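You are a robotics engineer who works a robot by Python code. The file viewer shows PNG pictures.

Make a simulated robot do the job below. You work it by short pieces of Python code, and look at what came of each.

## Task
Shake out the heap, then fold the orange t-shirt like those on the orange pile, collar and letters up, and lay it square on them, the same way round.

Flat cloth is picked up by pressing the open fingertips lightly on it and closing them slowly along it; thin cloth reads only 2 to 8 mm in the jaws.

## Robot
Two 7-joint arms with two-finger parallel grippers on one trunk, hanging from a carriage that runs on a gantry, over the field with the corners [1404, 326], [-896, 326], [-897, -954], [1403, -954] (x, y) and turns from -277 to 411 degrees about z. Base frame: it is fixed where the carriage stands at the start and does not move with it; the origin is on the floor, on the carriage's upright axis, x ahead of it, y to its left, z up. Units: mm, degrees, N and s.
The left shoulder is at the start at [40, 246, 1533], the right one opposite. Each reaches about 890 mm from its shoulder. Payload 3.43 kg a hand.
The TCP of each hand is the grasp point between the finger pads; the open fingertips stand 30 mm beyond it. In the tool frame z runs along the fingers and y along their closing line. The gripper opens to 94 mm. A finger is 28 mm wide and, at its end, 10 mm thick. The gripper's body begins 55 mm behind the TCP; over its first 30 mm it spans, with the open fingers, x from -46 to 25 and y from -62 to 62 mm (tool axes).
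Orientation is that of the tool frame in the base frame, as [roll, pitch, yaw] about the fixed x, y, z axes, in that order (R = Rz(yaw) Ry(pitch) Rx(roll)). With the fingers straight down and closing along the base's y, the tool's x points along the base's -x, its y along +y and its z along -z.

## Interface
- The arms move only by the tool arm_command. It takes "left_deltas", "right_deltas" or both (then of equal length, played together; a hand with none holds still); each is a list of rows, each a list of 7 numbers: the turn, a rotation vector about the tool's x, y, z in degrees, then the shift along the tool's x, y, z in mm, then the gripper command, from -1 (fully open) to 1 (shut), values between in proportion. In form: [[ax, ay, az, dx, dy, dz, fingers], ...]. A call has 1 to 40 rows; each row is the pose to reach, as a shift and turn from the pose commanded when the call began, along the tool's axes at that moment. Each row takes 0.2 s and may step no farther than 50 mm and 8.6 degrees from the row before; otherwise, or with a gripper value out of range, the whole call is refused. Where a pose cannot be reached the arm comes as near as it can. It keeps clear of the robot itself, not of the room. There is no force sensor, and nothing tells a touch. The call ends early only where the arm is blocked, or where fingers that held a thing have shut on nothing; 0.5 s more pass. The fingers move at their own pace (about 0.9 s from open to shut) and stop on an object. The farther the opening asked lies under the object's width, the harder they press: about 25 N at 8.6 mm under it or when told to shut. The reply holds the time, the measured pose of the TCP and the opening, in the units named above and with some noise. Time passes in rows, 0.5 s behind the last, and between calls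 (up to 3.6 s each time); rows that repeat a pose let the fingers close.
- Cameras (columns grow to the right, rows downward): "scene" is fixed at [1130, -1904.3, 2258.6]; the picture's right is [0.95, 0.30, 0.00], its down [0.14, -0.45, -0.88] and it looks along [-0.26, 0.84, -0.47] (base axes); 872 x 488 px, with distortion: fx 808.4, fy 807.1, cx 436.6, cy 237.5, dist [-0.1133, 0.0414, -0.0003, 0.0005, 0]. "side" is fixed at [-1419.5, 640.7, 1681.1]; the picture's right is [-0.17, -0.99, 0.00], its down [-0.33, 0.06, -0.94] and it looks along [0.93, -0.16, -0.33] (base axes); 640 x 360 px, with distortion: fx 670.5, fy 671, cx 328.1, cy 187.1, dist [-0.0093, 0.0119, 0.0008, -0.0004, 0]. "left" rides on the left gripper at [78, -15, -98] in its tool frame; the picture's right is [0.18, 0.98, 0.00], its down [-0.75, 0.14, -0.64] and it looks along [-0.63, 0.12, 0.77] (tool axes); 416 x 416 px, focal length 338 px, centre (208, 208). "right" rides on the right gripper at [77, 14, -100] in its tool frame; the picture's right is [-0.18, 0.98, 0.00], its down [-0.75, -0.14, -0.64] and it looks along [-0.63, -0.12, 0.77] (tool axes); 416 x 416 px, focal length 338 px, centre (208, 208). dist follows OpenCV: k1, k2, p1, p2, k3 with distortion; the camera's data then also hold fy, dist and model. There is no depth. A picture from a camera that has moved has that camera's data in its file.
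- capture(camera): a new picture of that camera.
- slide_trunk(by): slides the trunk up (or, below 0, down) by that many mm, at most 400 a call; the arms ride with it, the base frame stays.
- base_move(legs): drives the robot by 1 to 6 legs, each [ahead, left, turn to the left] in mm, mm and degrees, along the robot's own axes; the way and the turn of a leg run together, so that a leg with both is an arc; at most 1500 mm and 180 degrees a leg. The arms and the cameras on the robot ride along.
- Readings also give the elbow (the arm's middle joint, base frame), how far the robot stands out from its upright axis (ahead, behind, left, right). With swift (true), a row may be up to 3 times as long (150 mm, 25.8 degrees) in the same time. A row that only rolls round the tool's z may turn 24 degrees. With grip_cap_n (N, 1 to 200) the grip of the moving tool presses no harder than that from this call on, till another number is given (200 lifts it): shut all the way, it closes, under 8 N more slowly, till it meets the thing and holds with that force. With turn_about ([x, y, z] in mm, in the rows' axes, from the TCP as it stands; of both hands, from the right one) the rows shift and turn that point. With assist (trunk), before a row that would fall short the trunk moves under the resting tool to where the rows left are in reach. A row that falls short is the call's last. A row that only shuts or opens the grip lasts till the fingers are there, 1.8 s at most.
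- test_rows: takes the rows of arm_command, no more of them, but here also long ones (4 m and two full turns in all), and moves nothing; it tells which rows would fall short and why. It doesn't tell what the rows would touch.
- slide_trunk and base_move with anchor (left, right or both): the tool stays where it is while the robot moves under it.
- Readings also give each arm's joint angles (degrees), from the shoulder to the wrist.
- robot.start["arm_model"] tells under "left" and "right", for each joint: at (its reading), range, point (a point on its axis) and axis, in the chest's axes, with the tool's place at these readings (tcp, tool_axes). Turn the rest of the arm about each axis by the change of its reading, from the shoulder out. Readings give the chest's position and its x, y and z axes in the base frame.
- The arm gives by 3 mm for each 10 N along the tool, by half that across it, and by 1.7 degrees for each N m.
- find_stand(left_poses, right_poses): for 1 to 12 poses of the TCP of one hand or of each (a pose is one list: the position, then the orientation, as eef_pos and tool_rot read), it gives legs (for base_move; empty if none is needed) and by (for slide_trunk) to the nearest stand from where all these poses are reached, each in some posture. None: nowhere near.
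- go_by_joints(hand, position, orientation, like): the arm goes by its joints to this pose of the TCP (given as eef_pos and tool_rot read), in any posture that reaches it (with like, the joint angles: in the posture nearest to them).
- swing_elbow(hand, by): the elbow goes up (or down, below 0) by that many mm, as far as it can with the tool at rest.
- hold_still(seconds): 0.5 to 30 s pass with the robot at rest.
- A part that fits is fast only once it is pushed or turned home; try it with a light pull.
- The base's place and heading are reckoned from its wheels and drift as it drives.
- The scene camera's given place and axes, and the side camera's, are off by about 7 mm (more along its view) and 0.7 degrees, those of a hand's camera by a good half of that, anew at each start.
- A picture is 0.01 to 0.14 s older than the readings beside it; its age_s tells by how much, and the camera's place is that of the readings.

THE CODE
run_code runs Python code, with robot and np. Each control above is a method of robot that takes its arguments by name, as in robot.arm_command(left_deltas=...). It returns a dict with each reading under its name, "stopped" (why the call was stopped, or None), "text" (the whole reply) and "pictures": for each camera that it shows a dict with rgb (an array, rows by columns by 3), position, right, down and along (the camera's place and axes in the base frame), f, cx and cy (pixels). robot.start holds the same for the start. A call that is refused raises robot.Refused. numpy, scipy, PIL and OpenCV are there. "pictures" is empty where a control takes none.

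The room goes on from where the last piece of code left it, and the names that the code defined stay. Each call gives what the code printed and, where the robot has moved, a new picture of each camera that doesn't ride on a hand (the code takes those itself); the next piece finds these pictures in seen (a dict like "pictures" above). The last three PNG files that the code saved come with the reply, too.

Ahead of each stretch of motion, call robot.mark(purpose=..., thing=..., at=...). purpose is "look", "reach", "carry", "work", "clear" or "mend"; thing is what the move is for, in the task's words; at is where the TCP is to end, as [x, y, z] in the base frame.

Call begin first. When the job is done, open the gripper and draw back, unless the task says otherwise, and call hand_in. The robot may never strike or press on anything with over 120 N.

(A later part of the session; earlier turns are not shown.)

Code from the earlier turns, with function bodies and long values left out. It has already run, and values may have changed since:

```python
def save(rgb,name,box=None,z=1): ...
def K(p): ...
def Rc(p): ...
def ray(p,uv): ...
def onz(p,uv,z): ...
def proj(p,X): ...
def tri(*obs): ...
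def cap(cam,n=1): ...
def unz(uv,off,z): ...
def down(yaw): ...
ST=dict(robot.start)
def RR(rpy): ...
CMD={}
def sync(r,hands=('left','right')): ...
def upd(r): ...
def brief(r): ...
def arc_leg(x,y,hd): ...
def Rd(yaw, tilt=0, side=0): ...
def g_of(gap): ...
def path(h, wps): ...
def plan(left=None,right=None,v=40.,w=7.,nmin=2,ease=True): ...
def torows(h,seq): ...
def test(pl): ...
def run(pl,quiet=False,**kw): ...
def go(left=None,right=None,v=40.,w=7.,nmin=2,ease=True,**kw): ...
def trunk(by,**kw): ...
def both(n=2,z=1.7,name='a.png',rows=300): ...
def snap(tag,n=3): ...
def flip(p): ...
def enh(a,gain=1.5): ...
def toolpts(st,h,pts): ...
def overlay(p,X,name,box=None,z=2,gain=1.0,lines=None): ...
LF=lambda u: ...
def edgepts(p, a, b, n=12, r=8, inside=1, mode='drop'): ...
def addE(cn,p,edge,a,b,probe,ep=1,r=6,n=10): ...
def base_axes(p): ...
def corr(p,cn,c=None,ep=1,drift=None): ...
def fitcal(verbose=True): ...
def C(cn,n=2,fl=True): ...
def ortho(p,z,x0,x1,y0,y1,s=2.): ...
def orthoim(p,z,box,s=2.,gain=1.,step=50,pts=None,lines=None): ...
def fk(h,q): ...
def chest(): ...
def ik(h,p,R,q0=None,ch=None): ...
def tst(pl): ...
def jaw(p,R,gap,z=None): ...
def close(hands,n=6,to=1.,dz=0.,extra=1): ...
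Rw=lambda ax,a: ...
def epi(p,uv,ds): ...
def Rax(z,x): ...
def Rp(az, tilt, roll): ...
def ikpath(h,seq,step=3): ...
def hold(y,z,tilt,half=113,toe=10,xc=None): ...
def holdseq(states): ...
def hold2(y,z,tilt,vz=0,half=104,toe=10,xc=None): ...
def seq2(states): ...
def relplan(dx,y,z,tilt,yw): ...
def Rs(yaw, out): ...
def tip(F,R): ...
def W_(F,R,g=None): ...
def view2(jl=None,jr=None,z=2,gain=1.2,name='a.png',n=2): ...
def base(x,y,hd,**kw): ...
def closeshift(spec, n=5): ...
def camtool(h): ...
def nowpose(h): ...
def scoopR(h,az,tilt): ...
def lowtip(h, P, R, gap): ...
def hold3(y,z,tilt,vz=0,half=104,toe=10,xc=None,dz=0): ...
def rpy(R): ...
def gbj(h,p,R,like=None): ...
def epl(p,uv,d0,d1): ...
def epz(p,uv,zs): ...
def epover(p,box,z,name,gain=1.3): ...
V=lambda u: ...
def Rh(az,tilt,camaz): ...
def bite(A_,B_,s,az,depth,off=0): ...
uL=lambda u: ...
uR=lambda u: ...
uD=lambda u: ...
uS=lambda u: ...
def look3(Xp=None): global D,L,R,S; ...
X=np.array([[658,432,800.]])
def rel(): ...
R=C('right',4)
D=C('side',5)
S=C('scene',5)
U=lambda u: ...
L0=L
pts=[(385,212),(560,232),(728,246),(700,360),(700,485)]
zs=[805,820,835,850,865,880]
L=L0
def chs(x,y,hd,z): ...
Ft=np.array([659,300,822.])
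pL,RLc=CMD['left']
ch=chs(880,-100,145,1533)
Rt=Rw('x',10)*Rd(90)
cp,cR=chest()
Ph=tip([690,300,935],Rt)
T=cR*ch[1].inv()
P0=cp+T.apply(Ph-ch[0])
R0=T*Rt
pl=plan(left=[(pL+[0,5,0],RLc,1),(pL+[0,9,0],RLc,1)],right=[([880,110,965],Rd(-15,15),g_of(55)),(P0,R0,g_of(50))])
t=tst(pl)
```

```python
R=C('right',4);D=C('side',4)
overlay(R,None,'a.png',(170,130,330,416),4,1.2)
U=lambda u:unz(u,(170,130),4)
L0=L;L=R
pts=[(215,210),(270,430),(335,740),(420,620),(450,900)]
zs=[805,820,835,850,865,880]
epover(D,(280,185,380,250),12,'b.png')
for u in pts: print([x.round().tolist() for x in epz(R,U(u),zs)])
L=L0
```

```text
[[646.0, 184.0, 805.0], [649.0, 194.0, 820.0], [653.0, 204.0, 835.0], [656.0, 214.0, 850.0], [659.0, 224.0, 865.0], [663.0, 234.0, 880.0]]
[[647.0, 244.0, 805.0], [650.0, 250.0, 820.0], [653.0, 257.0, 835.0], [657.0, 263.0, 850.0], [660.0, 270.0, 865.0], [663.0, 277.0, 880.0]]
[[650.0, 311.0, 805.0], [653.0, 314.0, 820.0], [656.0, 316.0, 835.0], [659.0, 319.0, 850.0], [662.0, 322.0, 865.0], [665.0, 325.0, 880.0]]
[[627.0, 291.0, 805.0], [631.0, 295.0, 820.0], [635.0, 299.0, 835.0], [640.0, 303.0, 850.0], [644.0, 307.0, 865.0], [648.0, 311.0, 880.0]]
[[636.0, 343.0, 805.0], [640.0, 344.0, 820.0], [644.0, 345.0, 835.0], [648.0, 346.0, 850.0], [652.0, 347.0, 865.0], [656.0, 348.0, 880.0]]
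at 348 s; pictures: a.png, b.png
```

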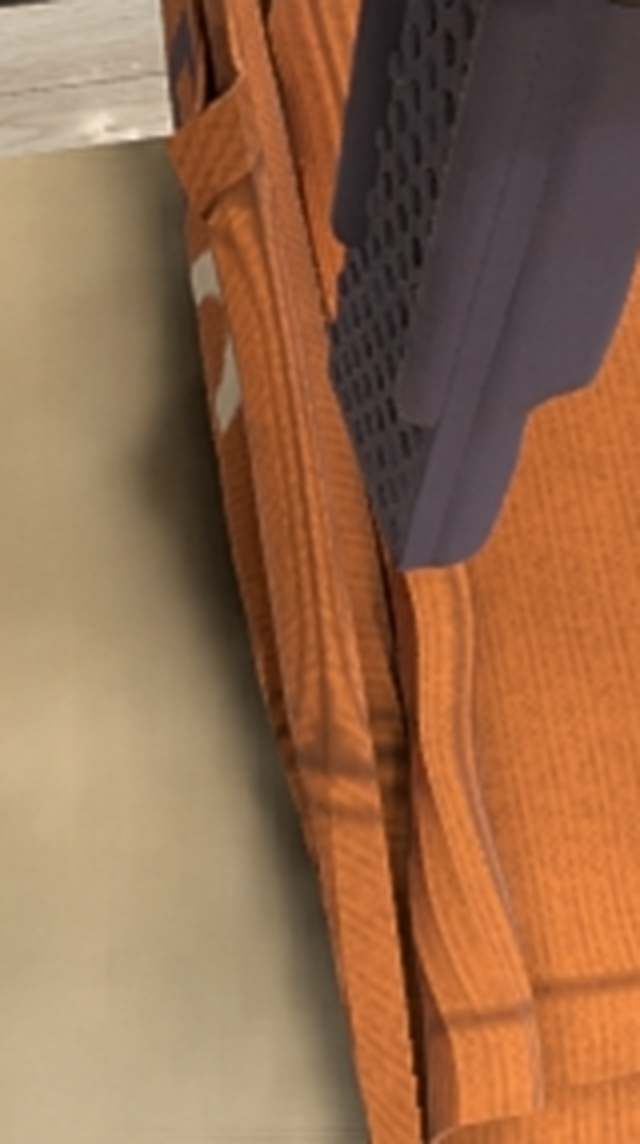

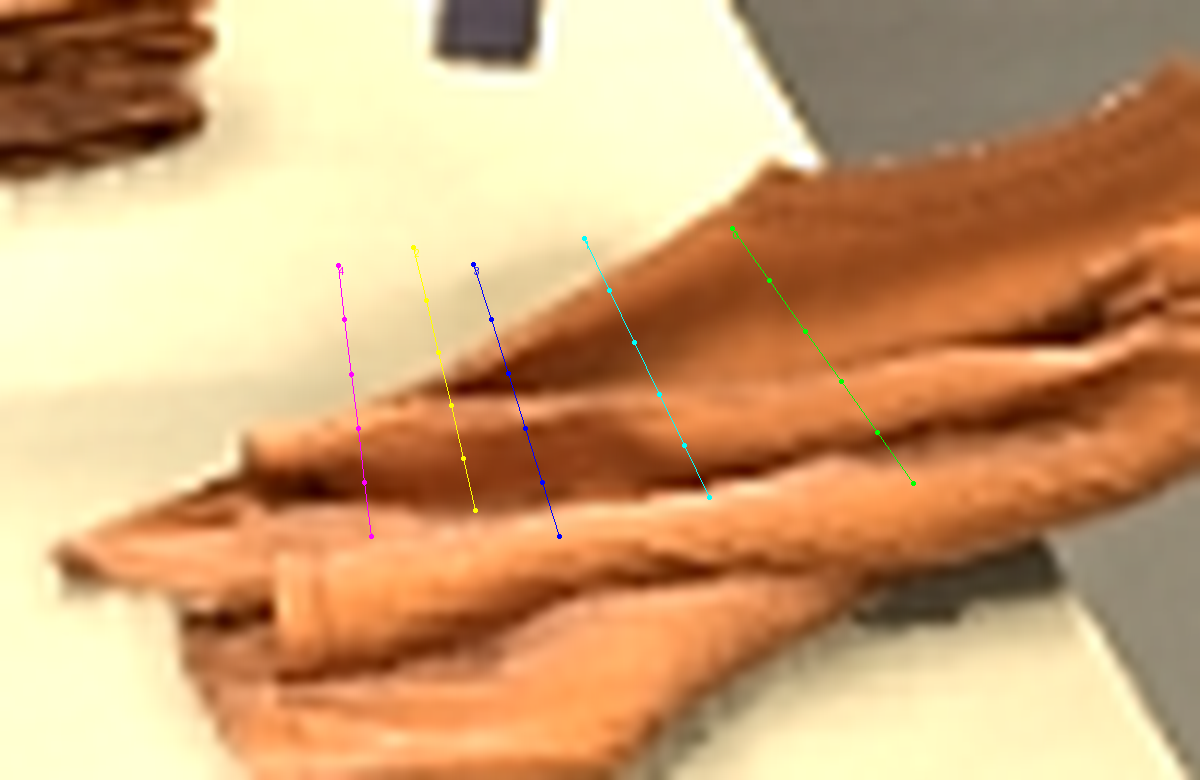

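```python
Rt=Rd(88,3)
Ft=np.array([665,280,836.])
pl=plan(right=[W_(Ft+[0,0,50],Rt,g_of(42)),W_(Ft,Rt,g_of(42))],v=25);t=tst(pl);print(t)
if 'every' in t:
    run(pl)
    R=C('right',2);a=overlay(R,None,'c.png',(60,130,360,416),2.5,1.2)
    p,Rr=CMD['right']
    run({'right':[(p+[-4,0,0],Rr,g_of(22)),(p+[-7,0,0],Rr,1.)]})
    if ST['right_finger_gap']>12: run({'right':[CMD['right']+(1.,)]})
    look3(X)
    a.save('c.png')
```

```text
every row is in reach
right err [-0.8 -0.1  0.5] 0.2
t 350.5 stopped None
  left [628.0, 31.4, 911.3] [-157.4, -12.5, 27.9] gap 6.8 q [-24.1, 4.0, -21.4, 97.4, -14.3, -51.1, 98.7] el [788.0, -348.0, 1212.0]
  right [664.3, 281.5, 866.5] [-179.8, 3.0, 87.9] gap 42.8 q [40.1, 28.1, -85.4, 66.6, -50.8, -26.8, -7.3] el [898.0, 354.0, 1295.0]
  base [876.5, -96.4, 144.8] chest [878.7, -95.1, 1533.1]
right err [-1.1 -0.8  0.2] 0.3
t 351.6 stopped None
  left [628.1, 31.3, 911.2] [-157.4, -12.5, 27.9] gap 6.8 q [-24.1, 4.0, -21.4, 97.4, -14.3, -51.1, 98.7] el [788.0, -348.0, 1212.0]
  right [657.0, 280.8, 866.2] [-179.8, 2.8, 87.9] gap 6.2 q [40.5, 26.9, -85.3, 65.1, -51.1, -26.7, -7.5] el [891.0, 351.0, 1294.0]
  base [876.5, -96.4, 144.8] chest [878.8, -95.1, 1533.1]
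at 352 s; pictures: scene, side, a.png, b.png, c.png
```

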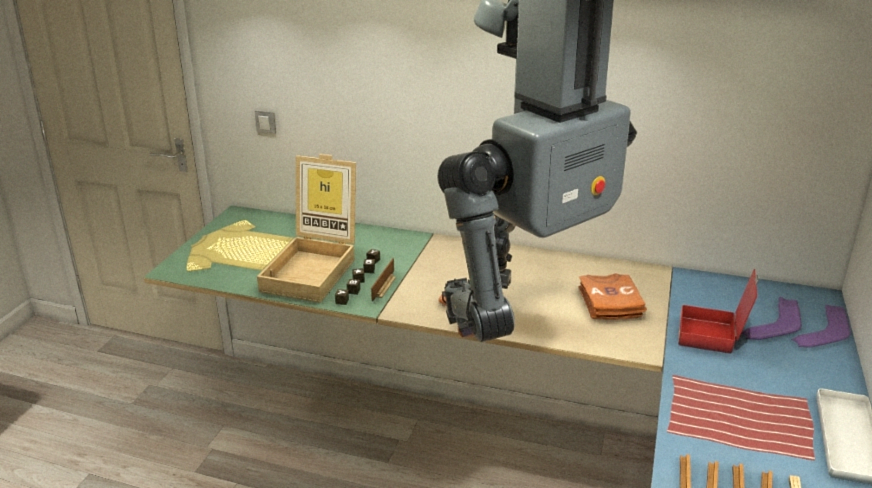

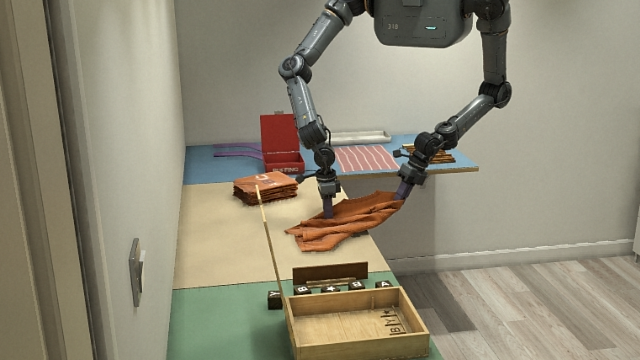

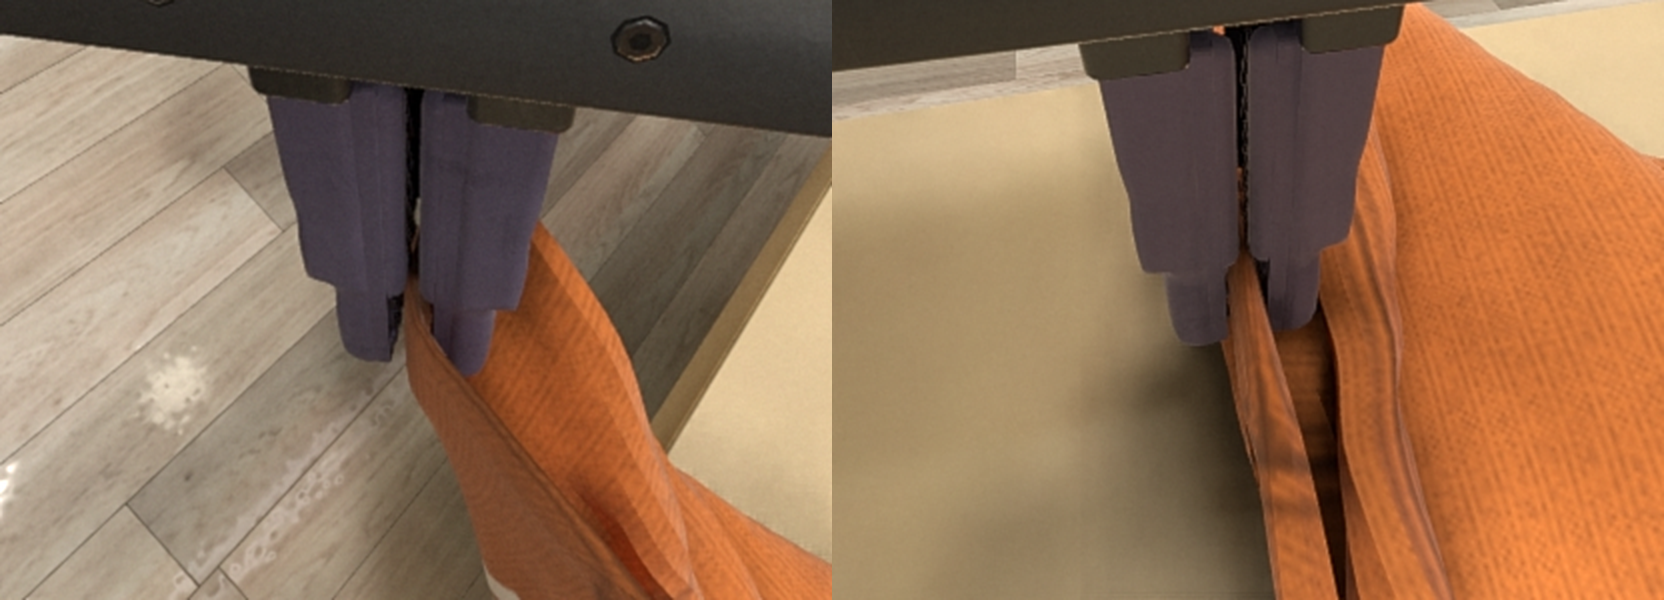

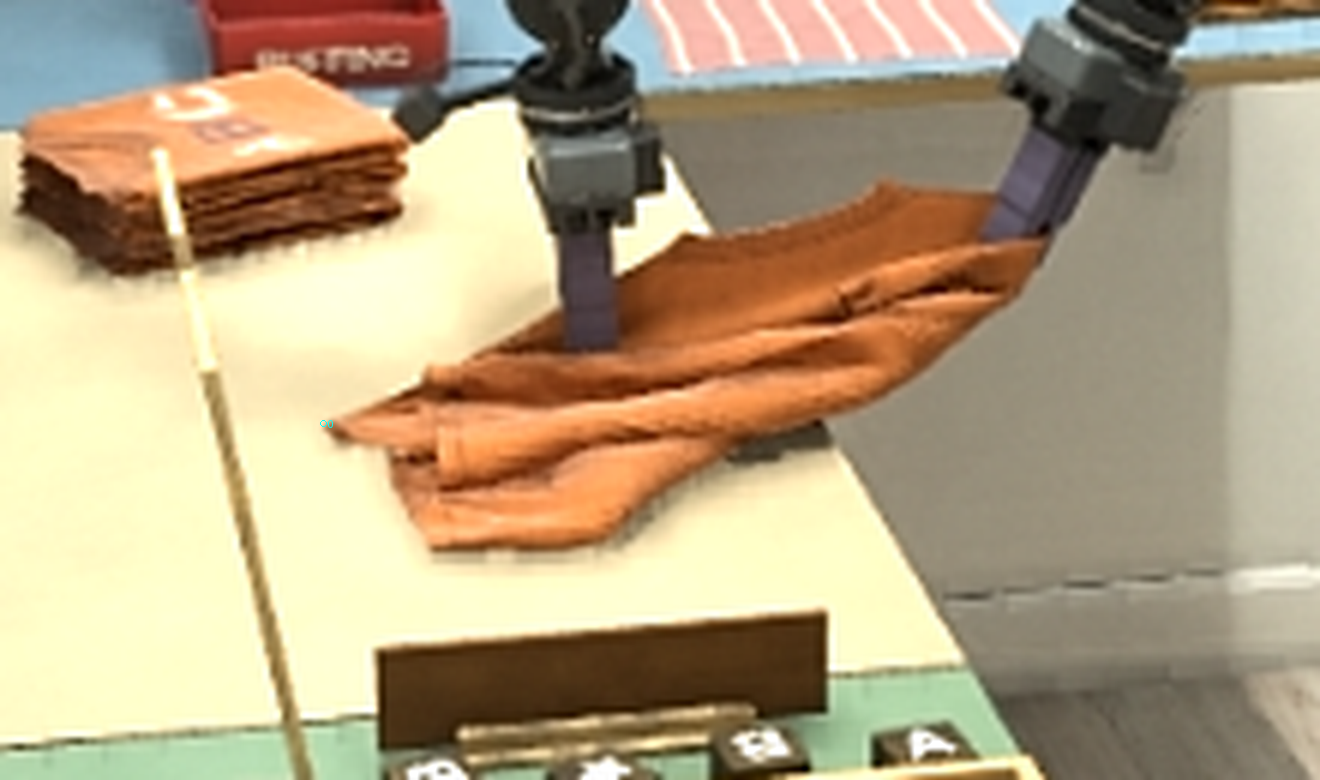

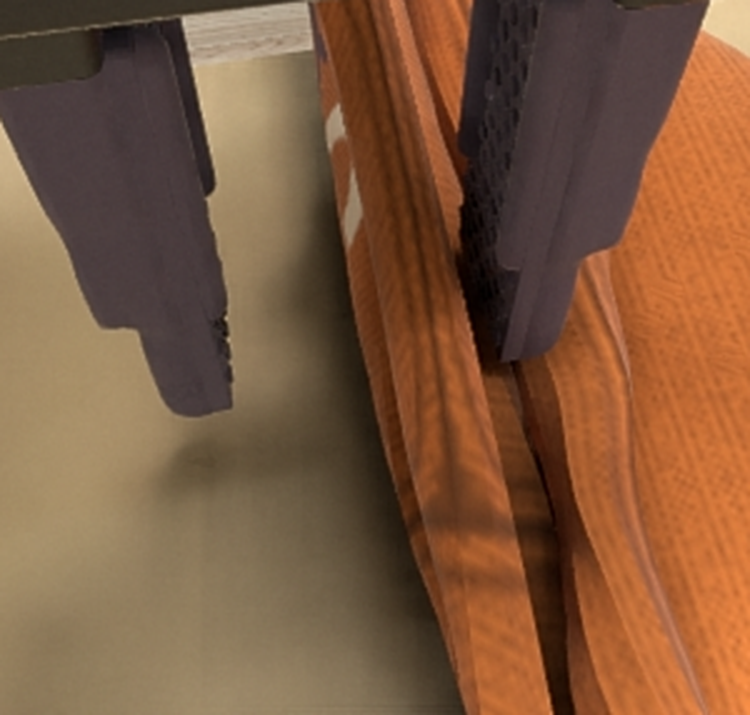

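```python
def anchor_now(n=3):
    D=C('side',n);return D
def pull(dy,dl=None,yaw=0,dz=0,n=4):
    pl_,Rl_=CMD['left'];pr_,Rr_=CMD['right'];dl=dy if dl is None else dl
    go(left=[(pl_+[0,-dl,0],Rl_,1)],right=[(pr_+[0,-dy,dz],Rw('z',yaw)*Rr_,1)],nmin=n,w=6)
robot.mark(purpose='mend',thing='orange t-shirt (slide its caught cuff toward the table edge)',at=[657,60,866])
pull(20,14,yaw=-20)
look3(X)
```

```text
left err [0.5 3.4 0. ] 0.1
right err [-1.4  3.8  0.1] 0.2
t 353.9 stopped None
  left [628.5, 18.9, 911.5] [-157.3, -12.6, 28.0] gap 6.8 q [-25.8, 4.7, -20.0, 98.8, -15.7, -50.6, 99.0] el [793.0, -358.0, 1216.0]
  right [656.7, 265.4, 866.1] [-179.8, 3.0, 68.0] gap 6.5 q [36.0, 26.8, -79.0, 67.2, -51.1, -31.8, 9.5] el [905.0, 341.0, 1281.0]
  base [876.5, -96.4, 144.8] chest [878.8, -94.4, 1533.1]
at 354 s; pictures: scene, side, a.png, b.png
```

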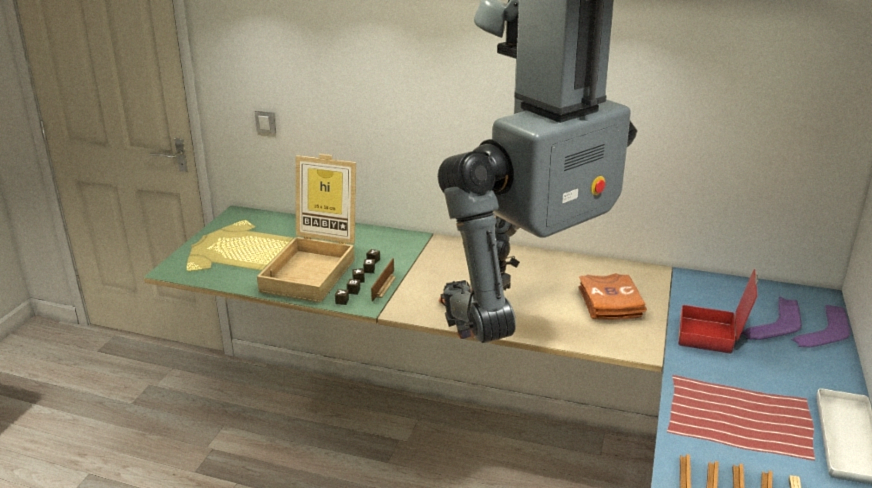

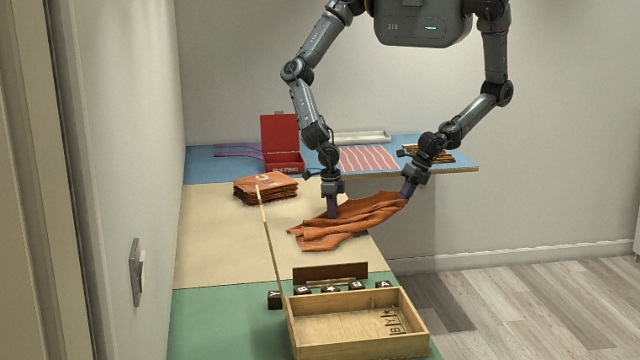

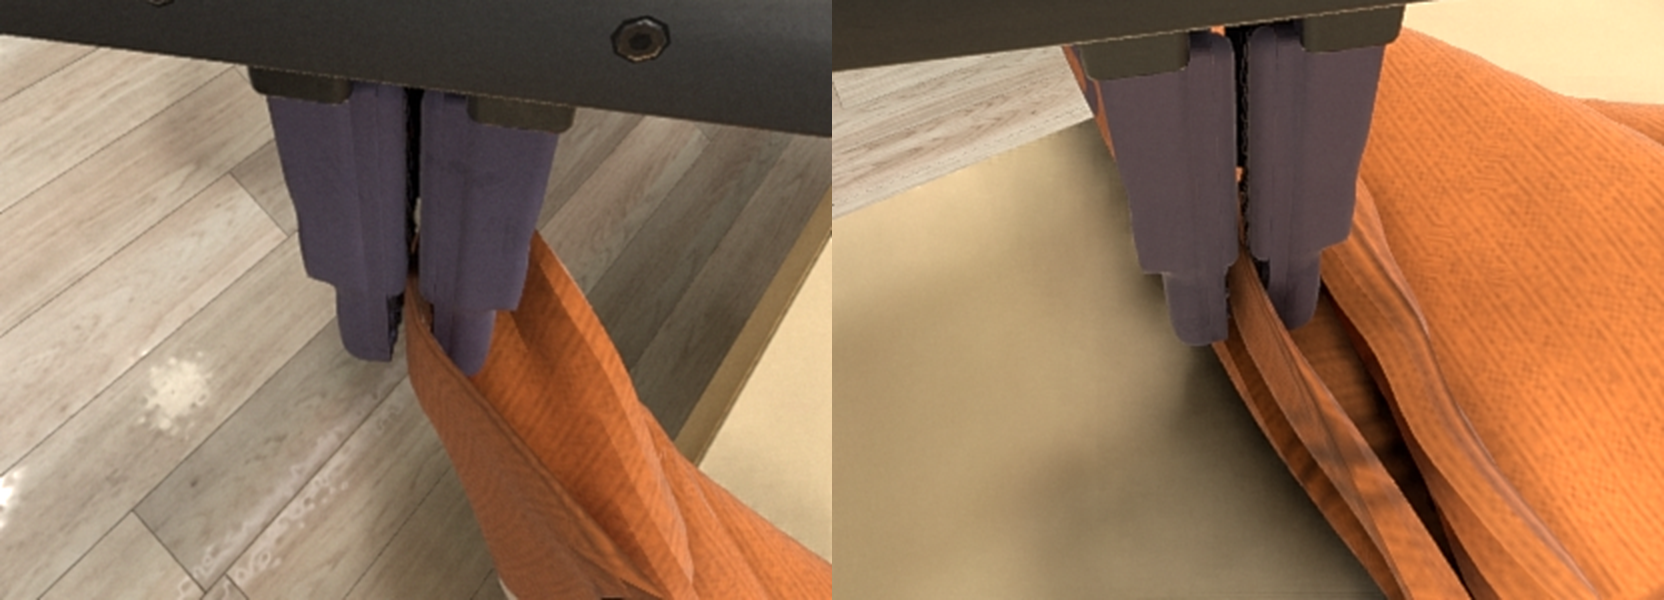

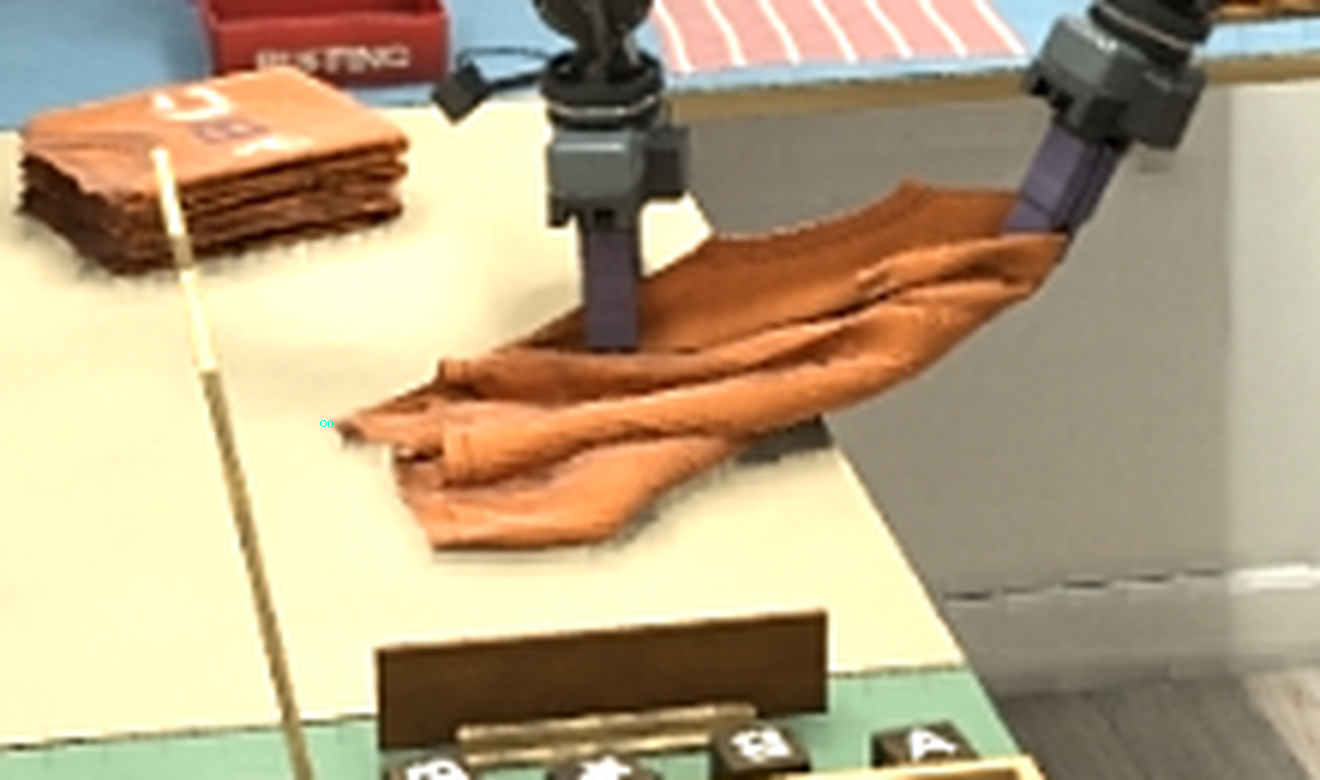

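```python
AN=np.array([657,428,800.])
def swing(dang,dr,drl,yaw=0,pit=0,n=3):
    pl_,Rl_=CMD['left'];pr_,Rr_=CMD['right'];WL=[];WR=[]
    for k in range(1,n+1):
        f=k/n;Q=Rw('x',-dang*f)
        for W,p,Rr,d,Rn in((WL,pl_,Rl_,drl,Rl_),(WR,pr_,Rr_,dr,Rw('x',pit*f)*Rw('z',yaw*f)*Rr_)):
            F=p+Rr.apply([0,0,20]);v=Q.apply(F-AN);v*=1+d*f/np.linalg.norm(v)
            W.append((AN+v-Rn.apply([0,0,20]),Rn,1))
    return plan(left=WL,right=WR,v=25,w=6)
pl=swing(22,8,0,yaw=-15,pit=-15);t=tst(pl);print(t,pl['left'][-1][0],pl['right'][-1][0])
if 'every' in t:
    run(pl);look3(X)
```

```text
every row is in reach [ 628.           79.92322076 1055.96779211] [658.32315621 289.63305566 929.27769639]
left err [ 0.7  0.8 -1.9] 0.3
right err [-0.8  2.5 -1.6] 0.3
t 355.9 stopped None
  left [628.7, 80.7, 1054.1] [-157.6, -12.4, 28.1] gap 6.5 q [-22.0, 0.7, -27.0, 117.4, -13.1, -74.9, 102.7] el [793.0, -324.0, 1208.1]
  right [657.5, 292.1, 927.7] [171.0, 14.8, 51.7] gap 6.5 q [36.7, 33.0, -66.9, 70.0, -64.9, -17.9, 22.0] el [926.0, 369.0, 1300.0]
  base [876.5, -96.4, 144.8] chest [878.8, -94.8, 1532.8]
at 356 s; pictures: scene, side, a.png, b.png
```

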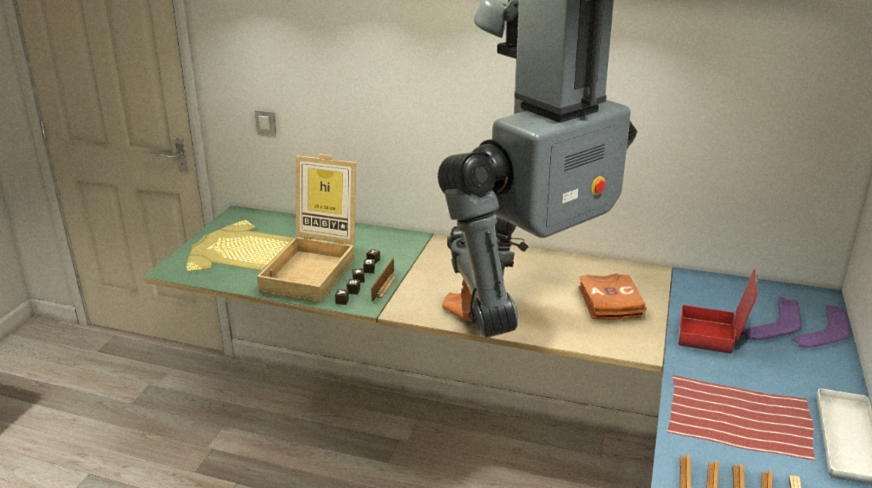

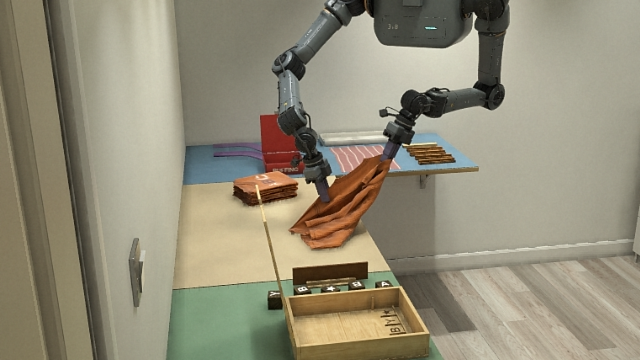

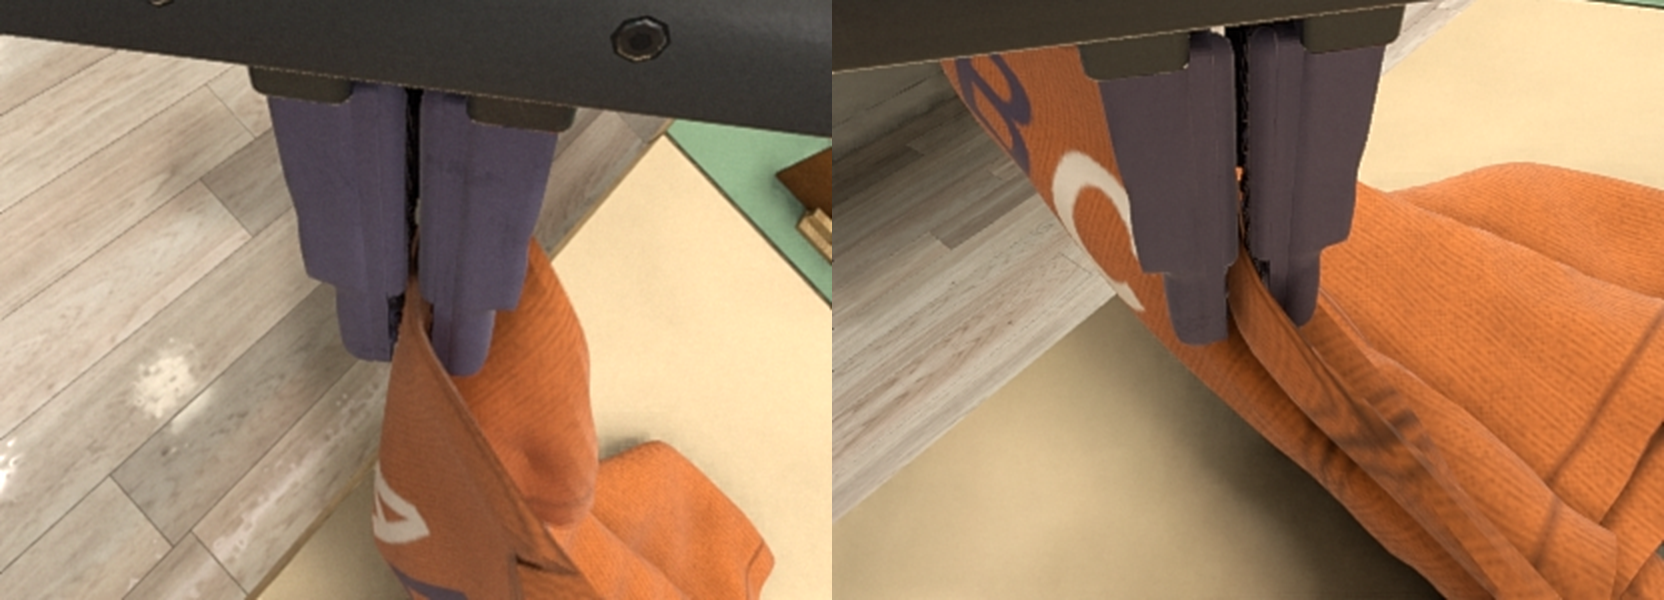

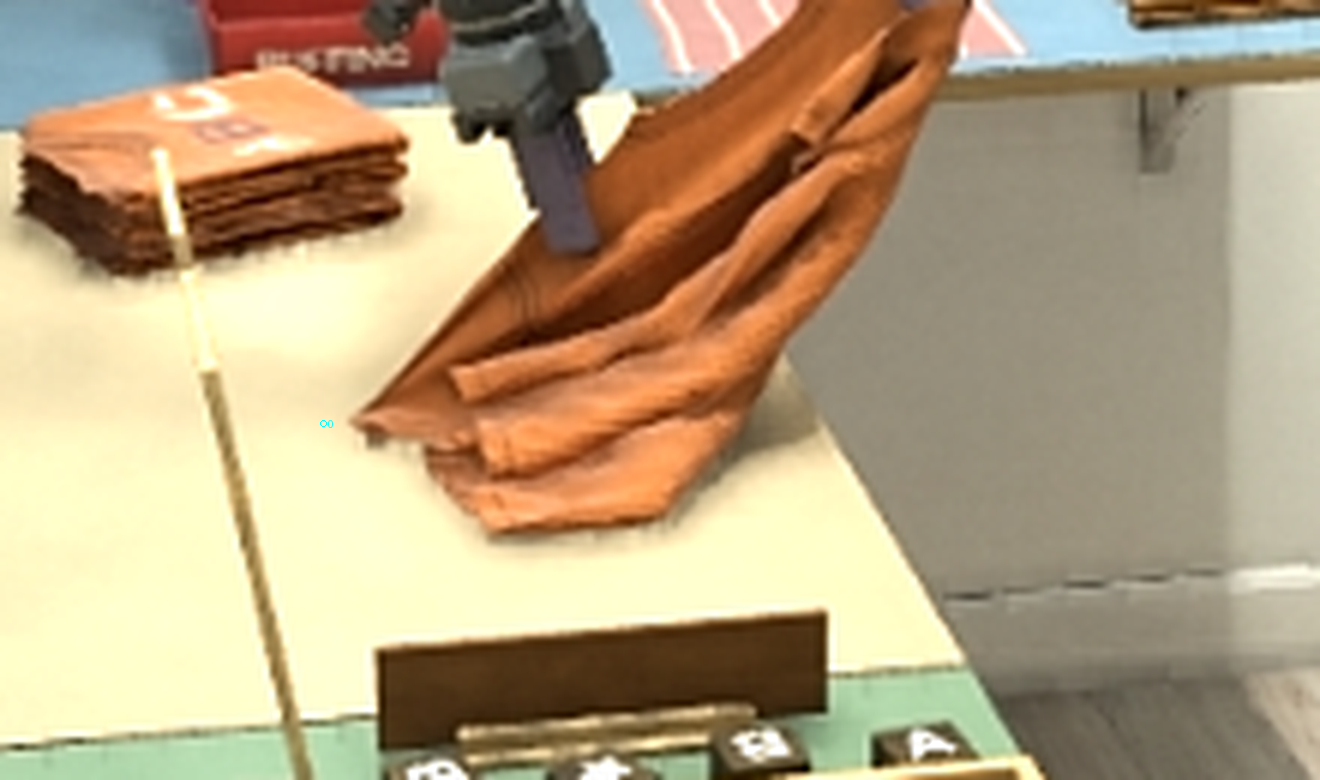

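```python
pl_,Rl_=CMD['left'];pr_,Rr_=CMD['right']
pl=plan(left=[(pl_+[0,-46,0],Rl_,1)],right=[(pr_+[0,-50,3],Rr_,1)],v=8);t=tst(pl);print(t)
if 'every' in t:
    run(pl);look3(X)
```

```text
every row is in reach
left err [ 0.9  1.4 -1.5] 0.2
right err [-0.3  3.8 -2.5] 0.3
t 358.3 stopped None
  left [628.9, 35.3, 1054.5] [-157.6, -12.5, 28.0] gap 6.5 q [-30.7, -2.1, -18.5, 123.0, -19.4, -73.7, 98.4] el [837.0, -340.0, 1227.0]
  right [658.0, 243.4, 929.8] [171.0, 14.7, 51.7] gap 6.5 q [34.2, 31.9, -67.4, 76.5, -64.5, -22.5, 27.6] el [930.0, 359.0, 1289.0]
  base [876.5, -96.4, 144.8] chest [878.8, -94.7, 1532.8]
at 358 s; pictures: scene, side, a.png, b.png
```

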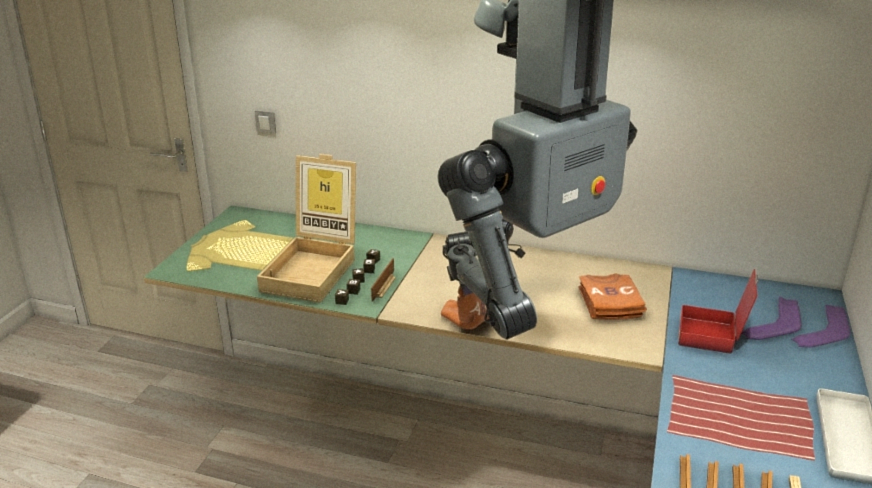

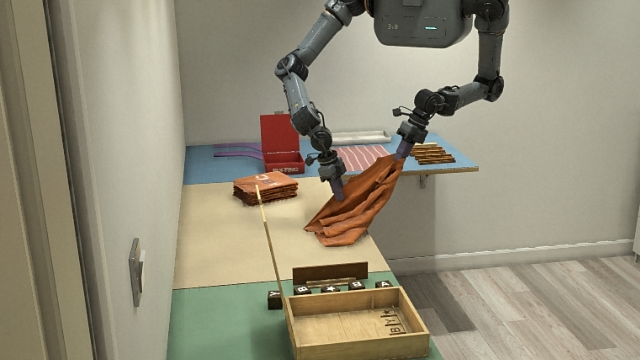

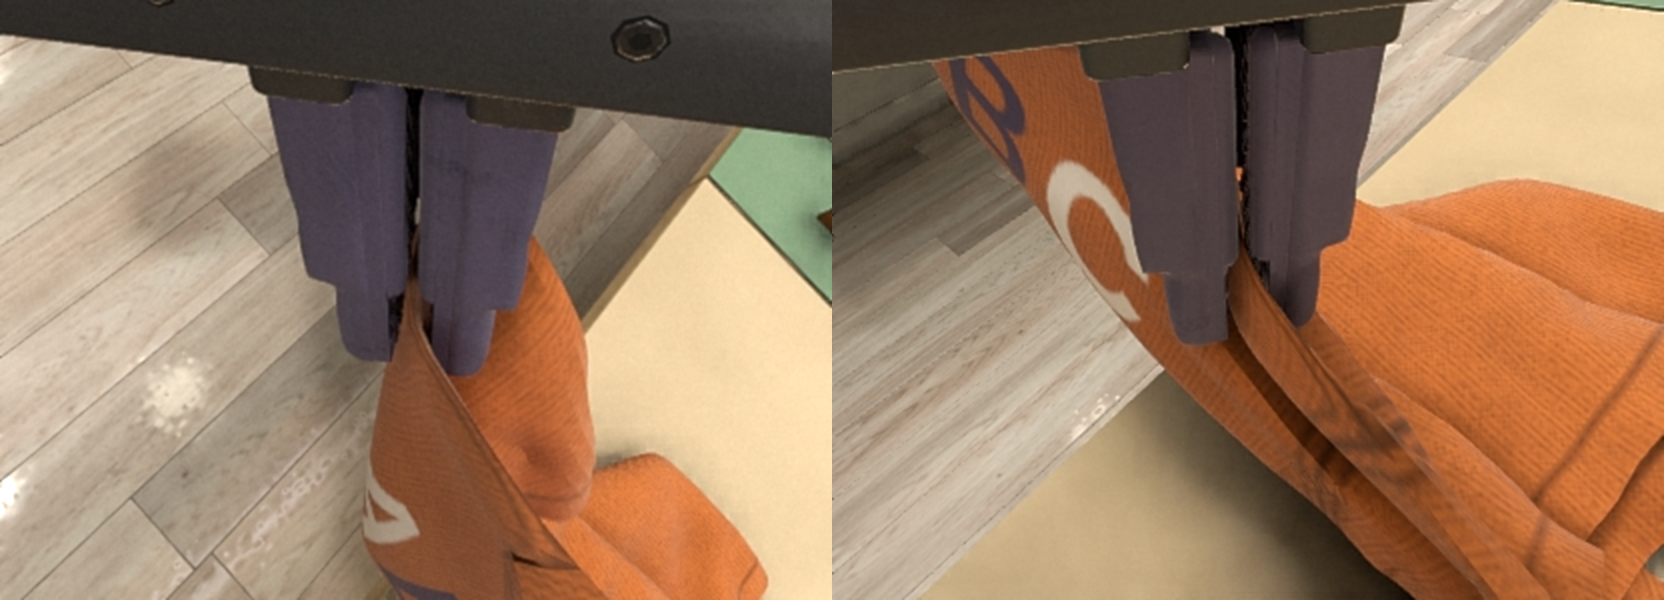

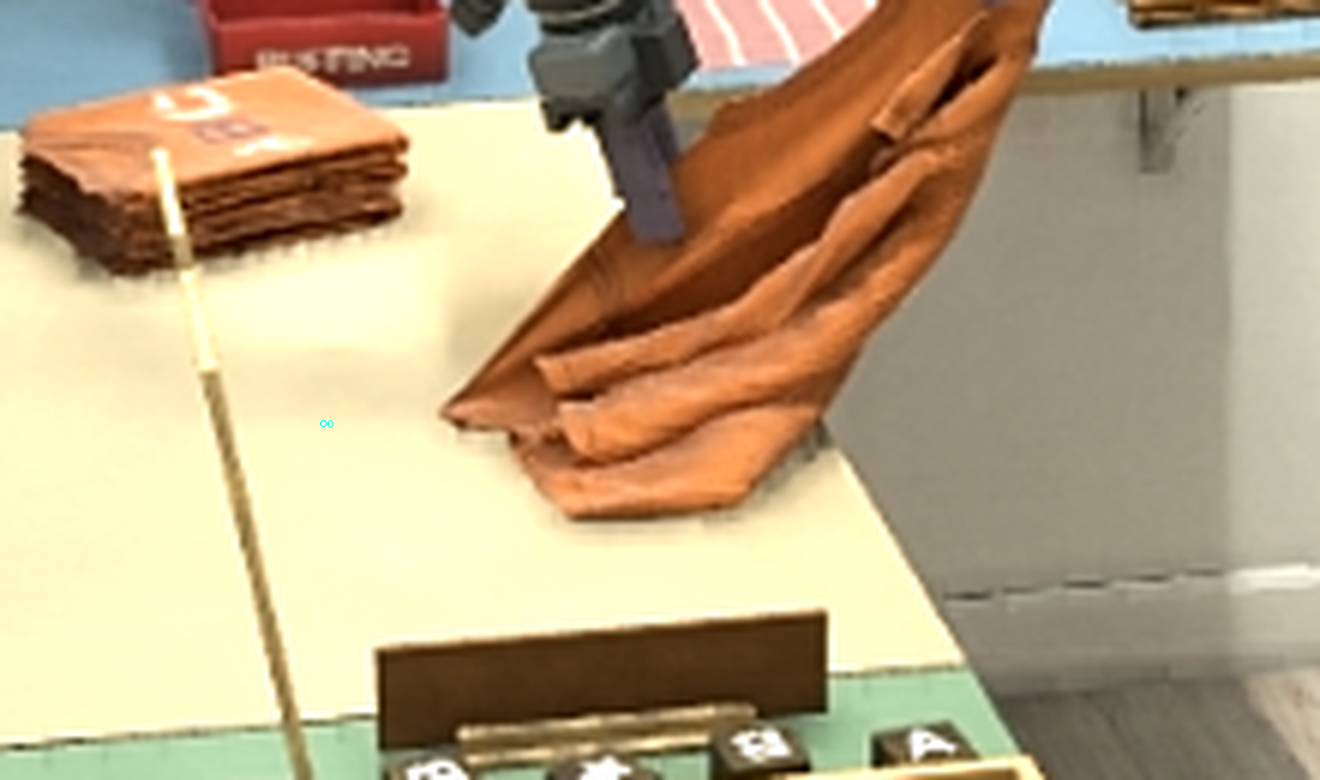

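```python
def drive(dx,dy):
    h=np.radians(ST['robot x, y, heading'][2])
    r=robot.base_move(legs=[[float(dx*np.cos(h)+dy*np.sin(h)),float(-dx*np.sin(h)+dy*np.cos(h)),0]]);upd(r);sync(r);brief(r)
    if r['stopped']: print(r['text'])
    return r
drive(0,-100)
look3(X)
```

```text
t 359.8 stopped None
  left [628.7, -64.7, 1054.4] [-157.6, -12.5, 28.0] gap 6.5 q [-30.8, -2.1, -18.5, 123.0, -19.4, -73.7, 98.4] el [838.0, -439.0, 1227.0]
  right [657.5, 142.3, 930.0] [170.9, 14.8, 51.7] gap 6.5 q [34.2, 31.9, -67.3, 76.6, -64.6, -22.4, 27.7] el [929.0, 260.0, 1289.0]
  base [877.2, -193.0, 145.1] chest [878.9, -194.0, 1532.8]
at 361 s; pictures: scene, side, a.png, b.png
```

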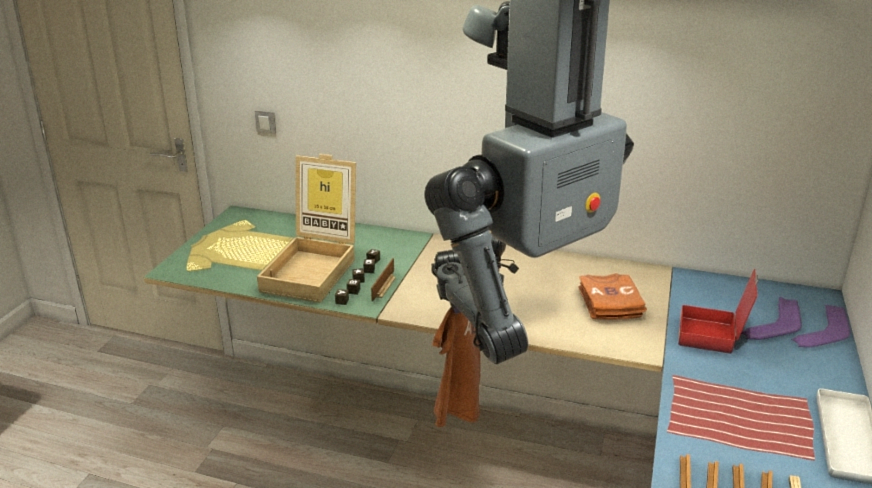

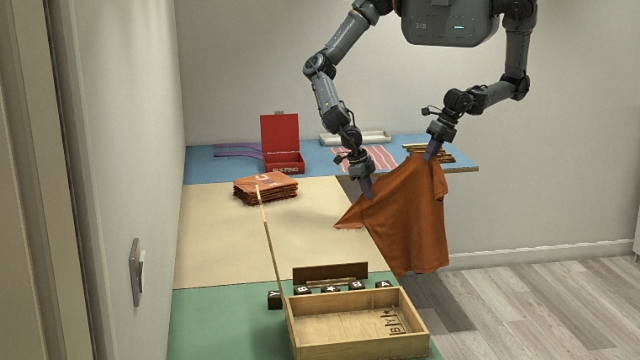

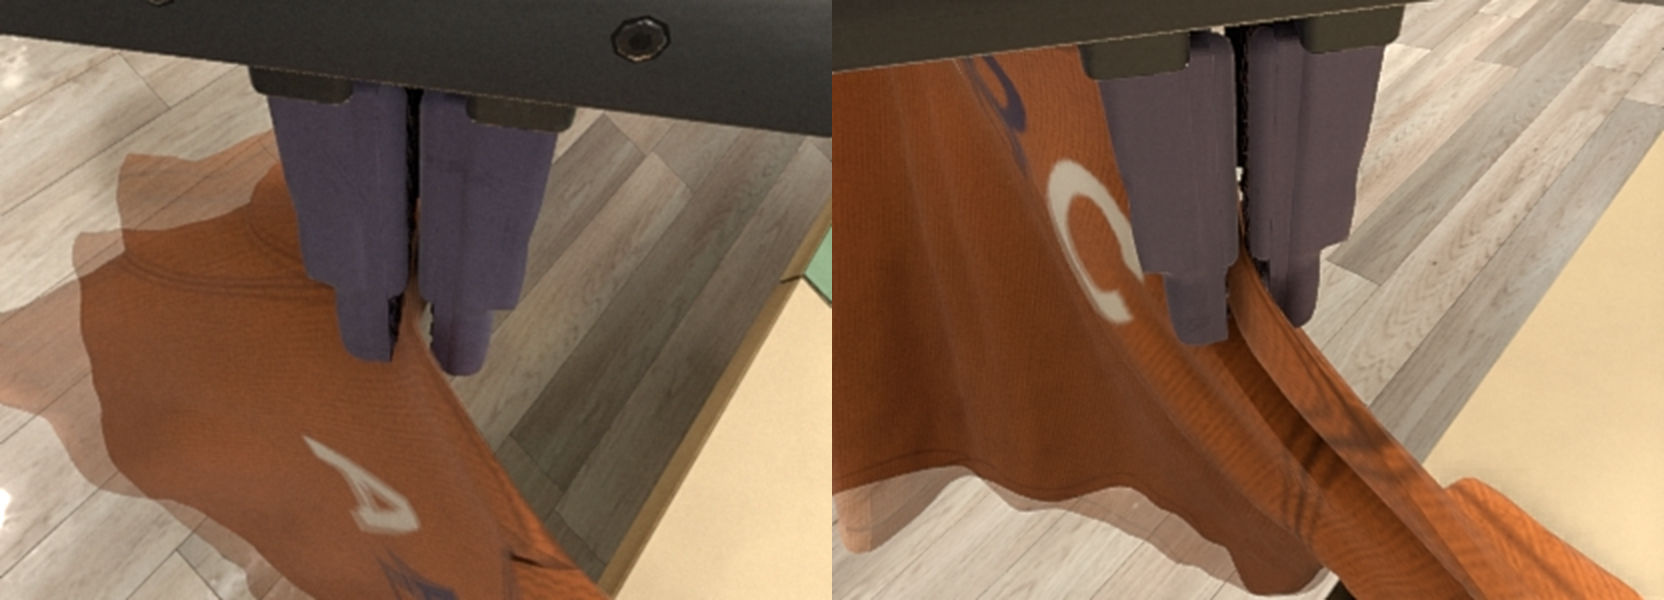

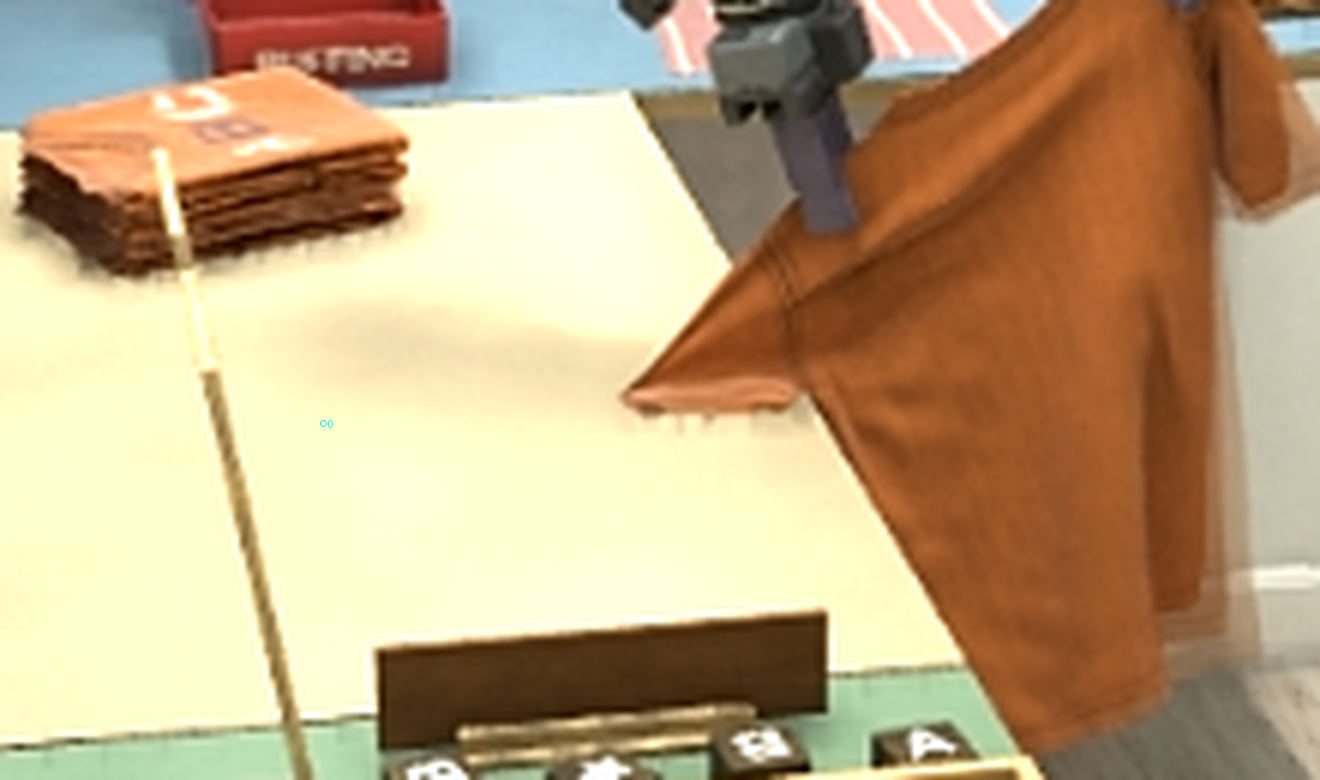

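```python
drive(0,-150)
L=C('left',1);R=C('right',1);D=C('side',1);S=C('scene',1)
a=overlay(L,None,'a.png',(0,116,416,416),2,1.3);b=overlay(R,None,'a.png',(0,116,416,416),2,1.3);save(np.hstack([np.array(a),np.array(b)]),'a.png')
overlay(D,None,'b.png',(320,120,540,300),5,1.3)
```

```text
t 366.3 stopped None
  left [626.9, -214.4, 1053.7] [-157.6, -12.4, 28.3] gap 6.5 q [-30.7, -2.0, -18.6, 122.8, -19.2, -73.5, 98.3] el [837.0, -588.0, 1227.0]
  right [654.4, -8.1, 930.1] [170.9, 14.9, 52.0] gap 6.5 q [34.2, 31.8, -67.4, 76.6, -64.6, -22.5, 27.8] el [926.0, 112.0, 1289.0]
  base [879.5, -342.3, 145.3] chest [877.8, -342.5, 1532.8]
at 367 s; pictures: scene, side, a.png, b.png
```

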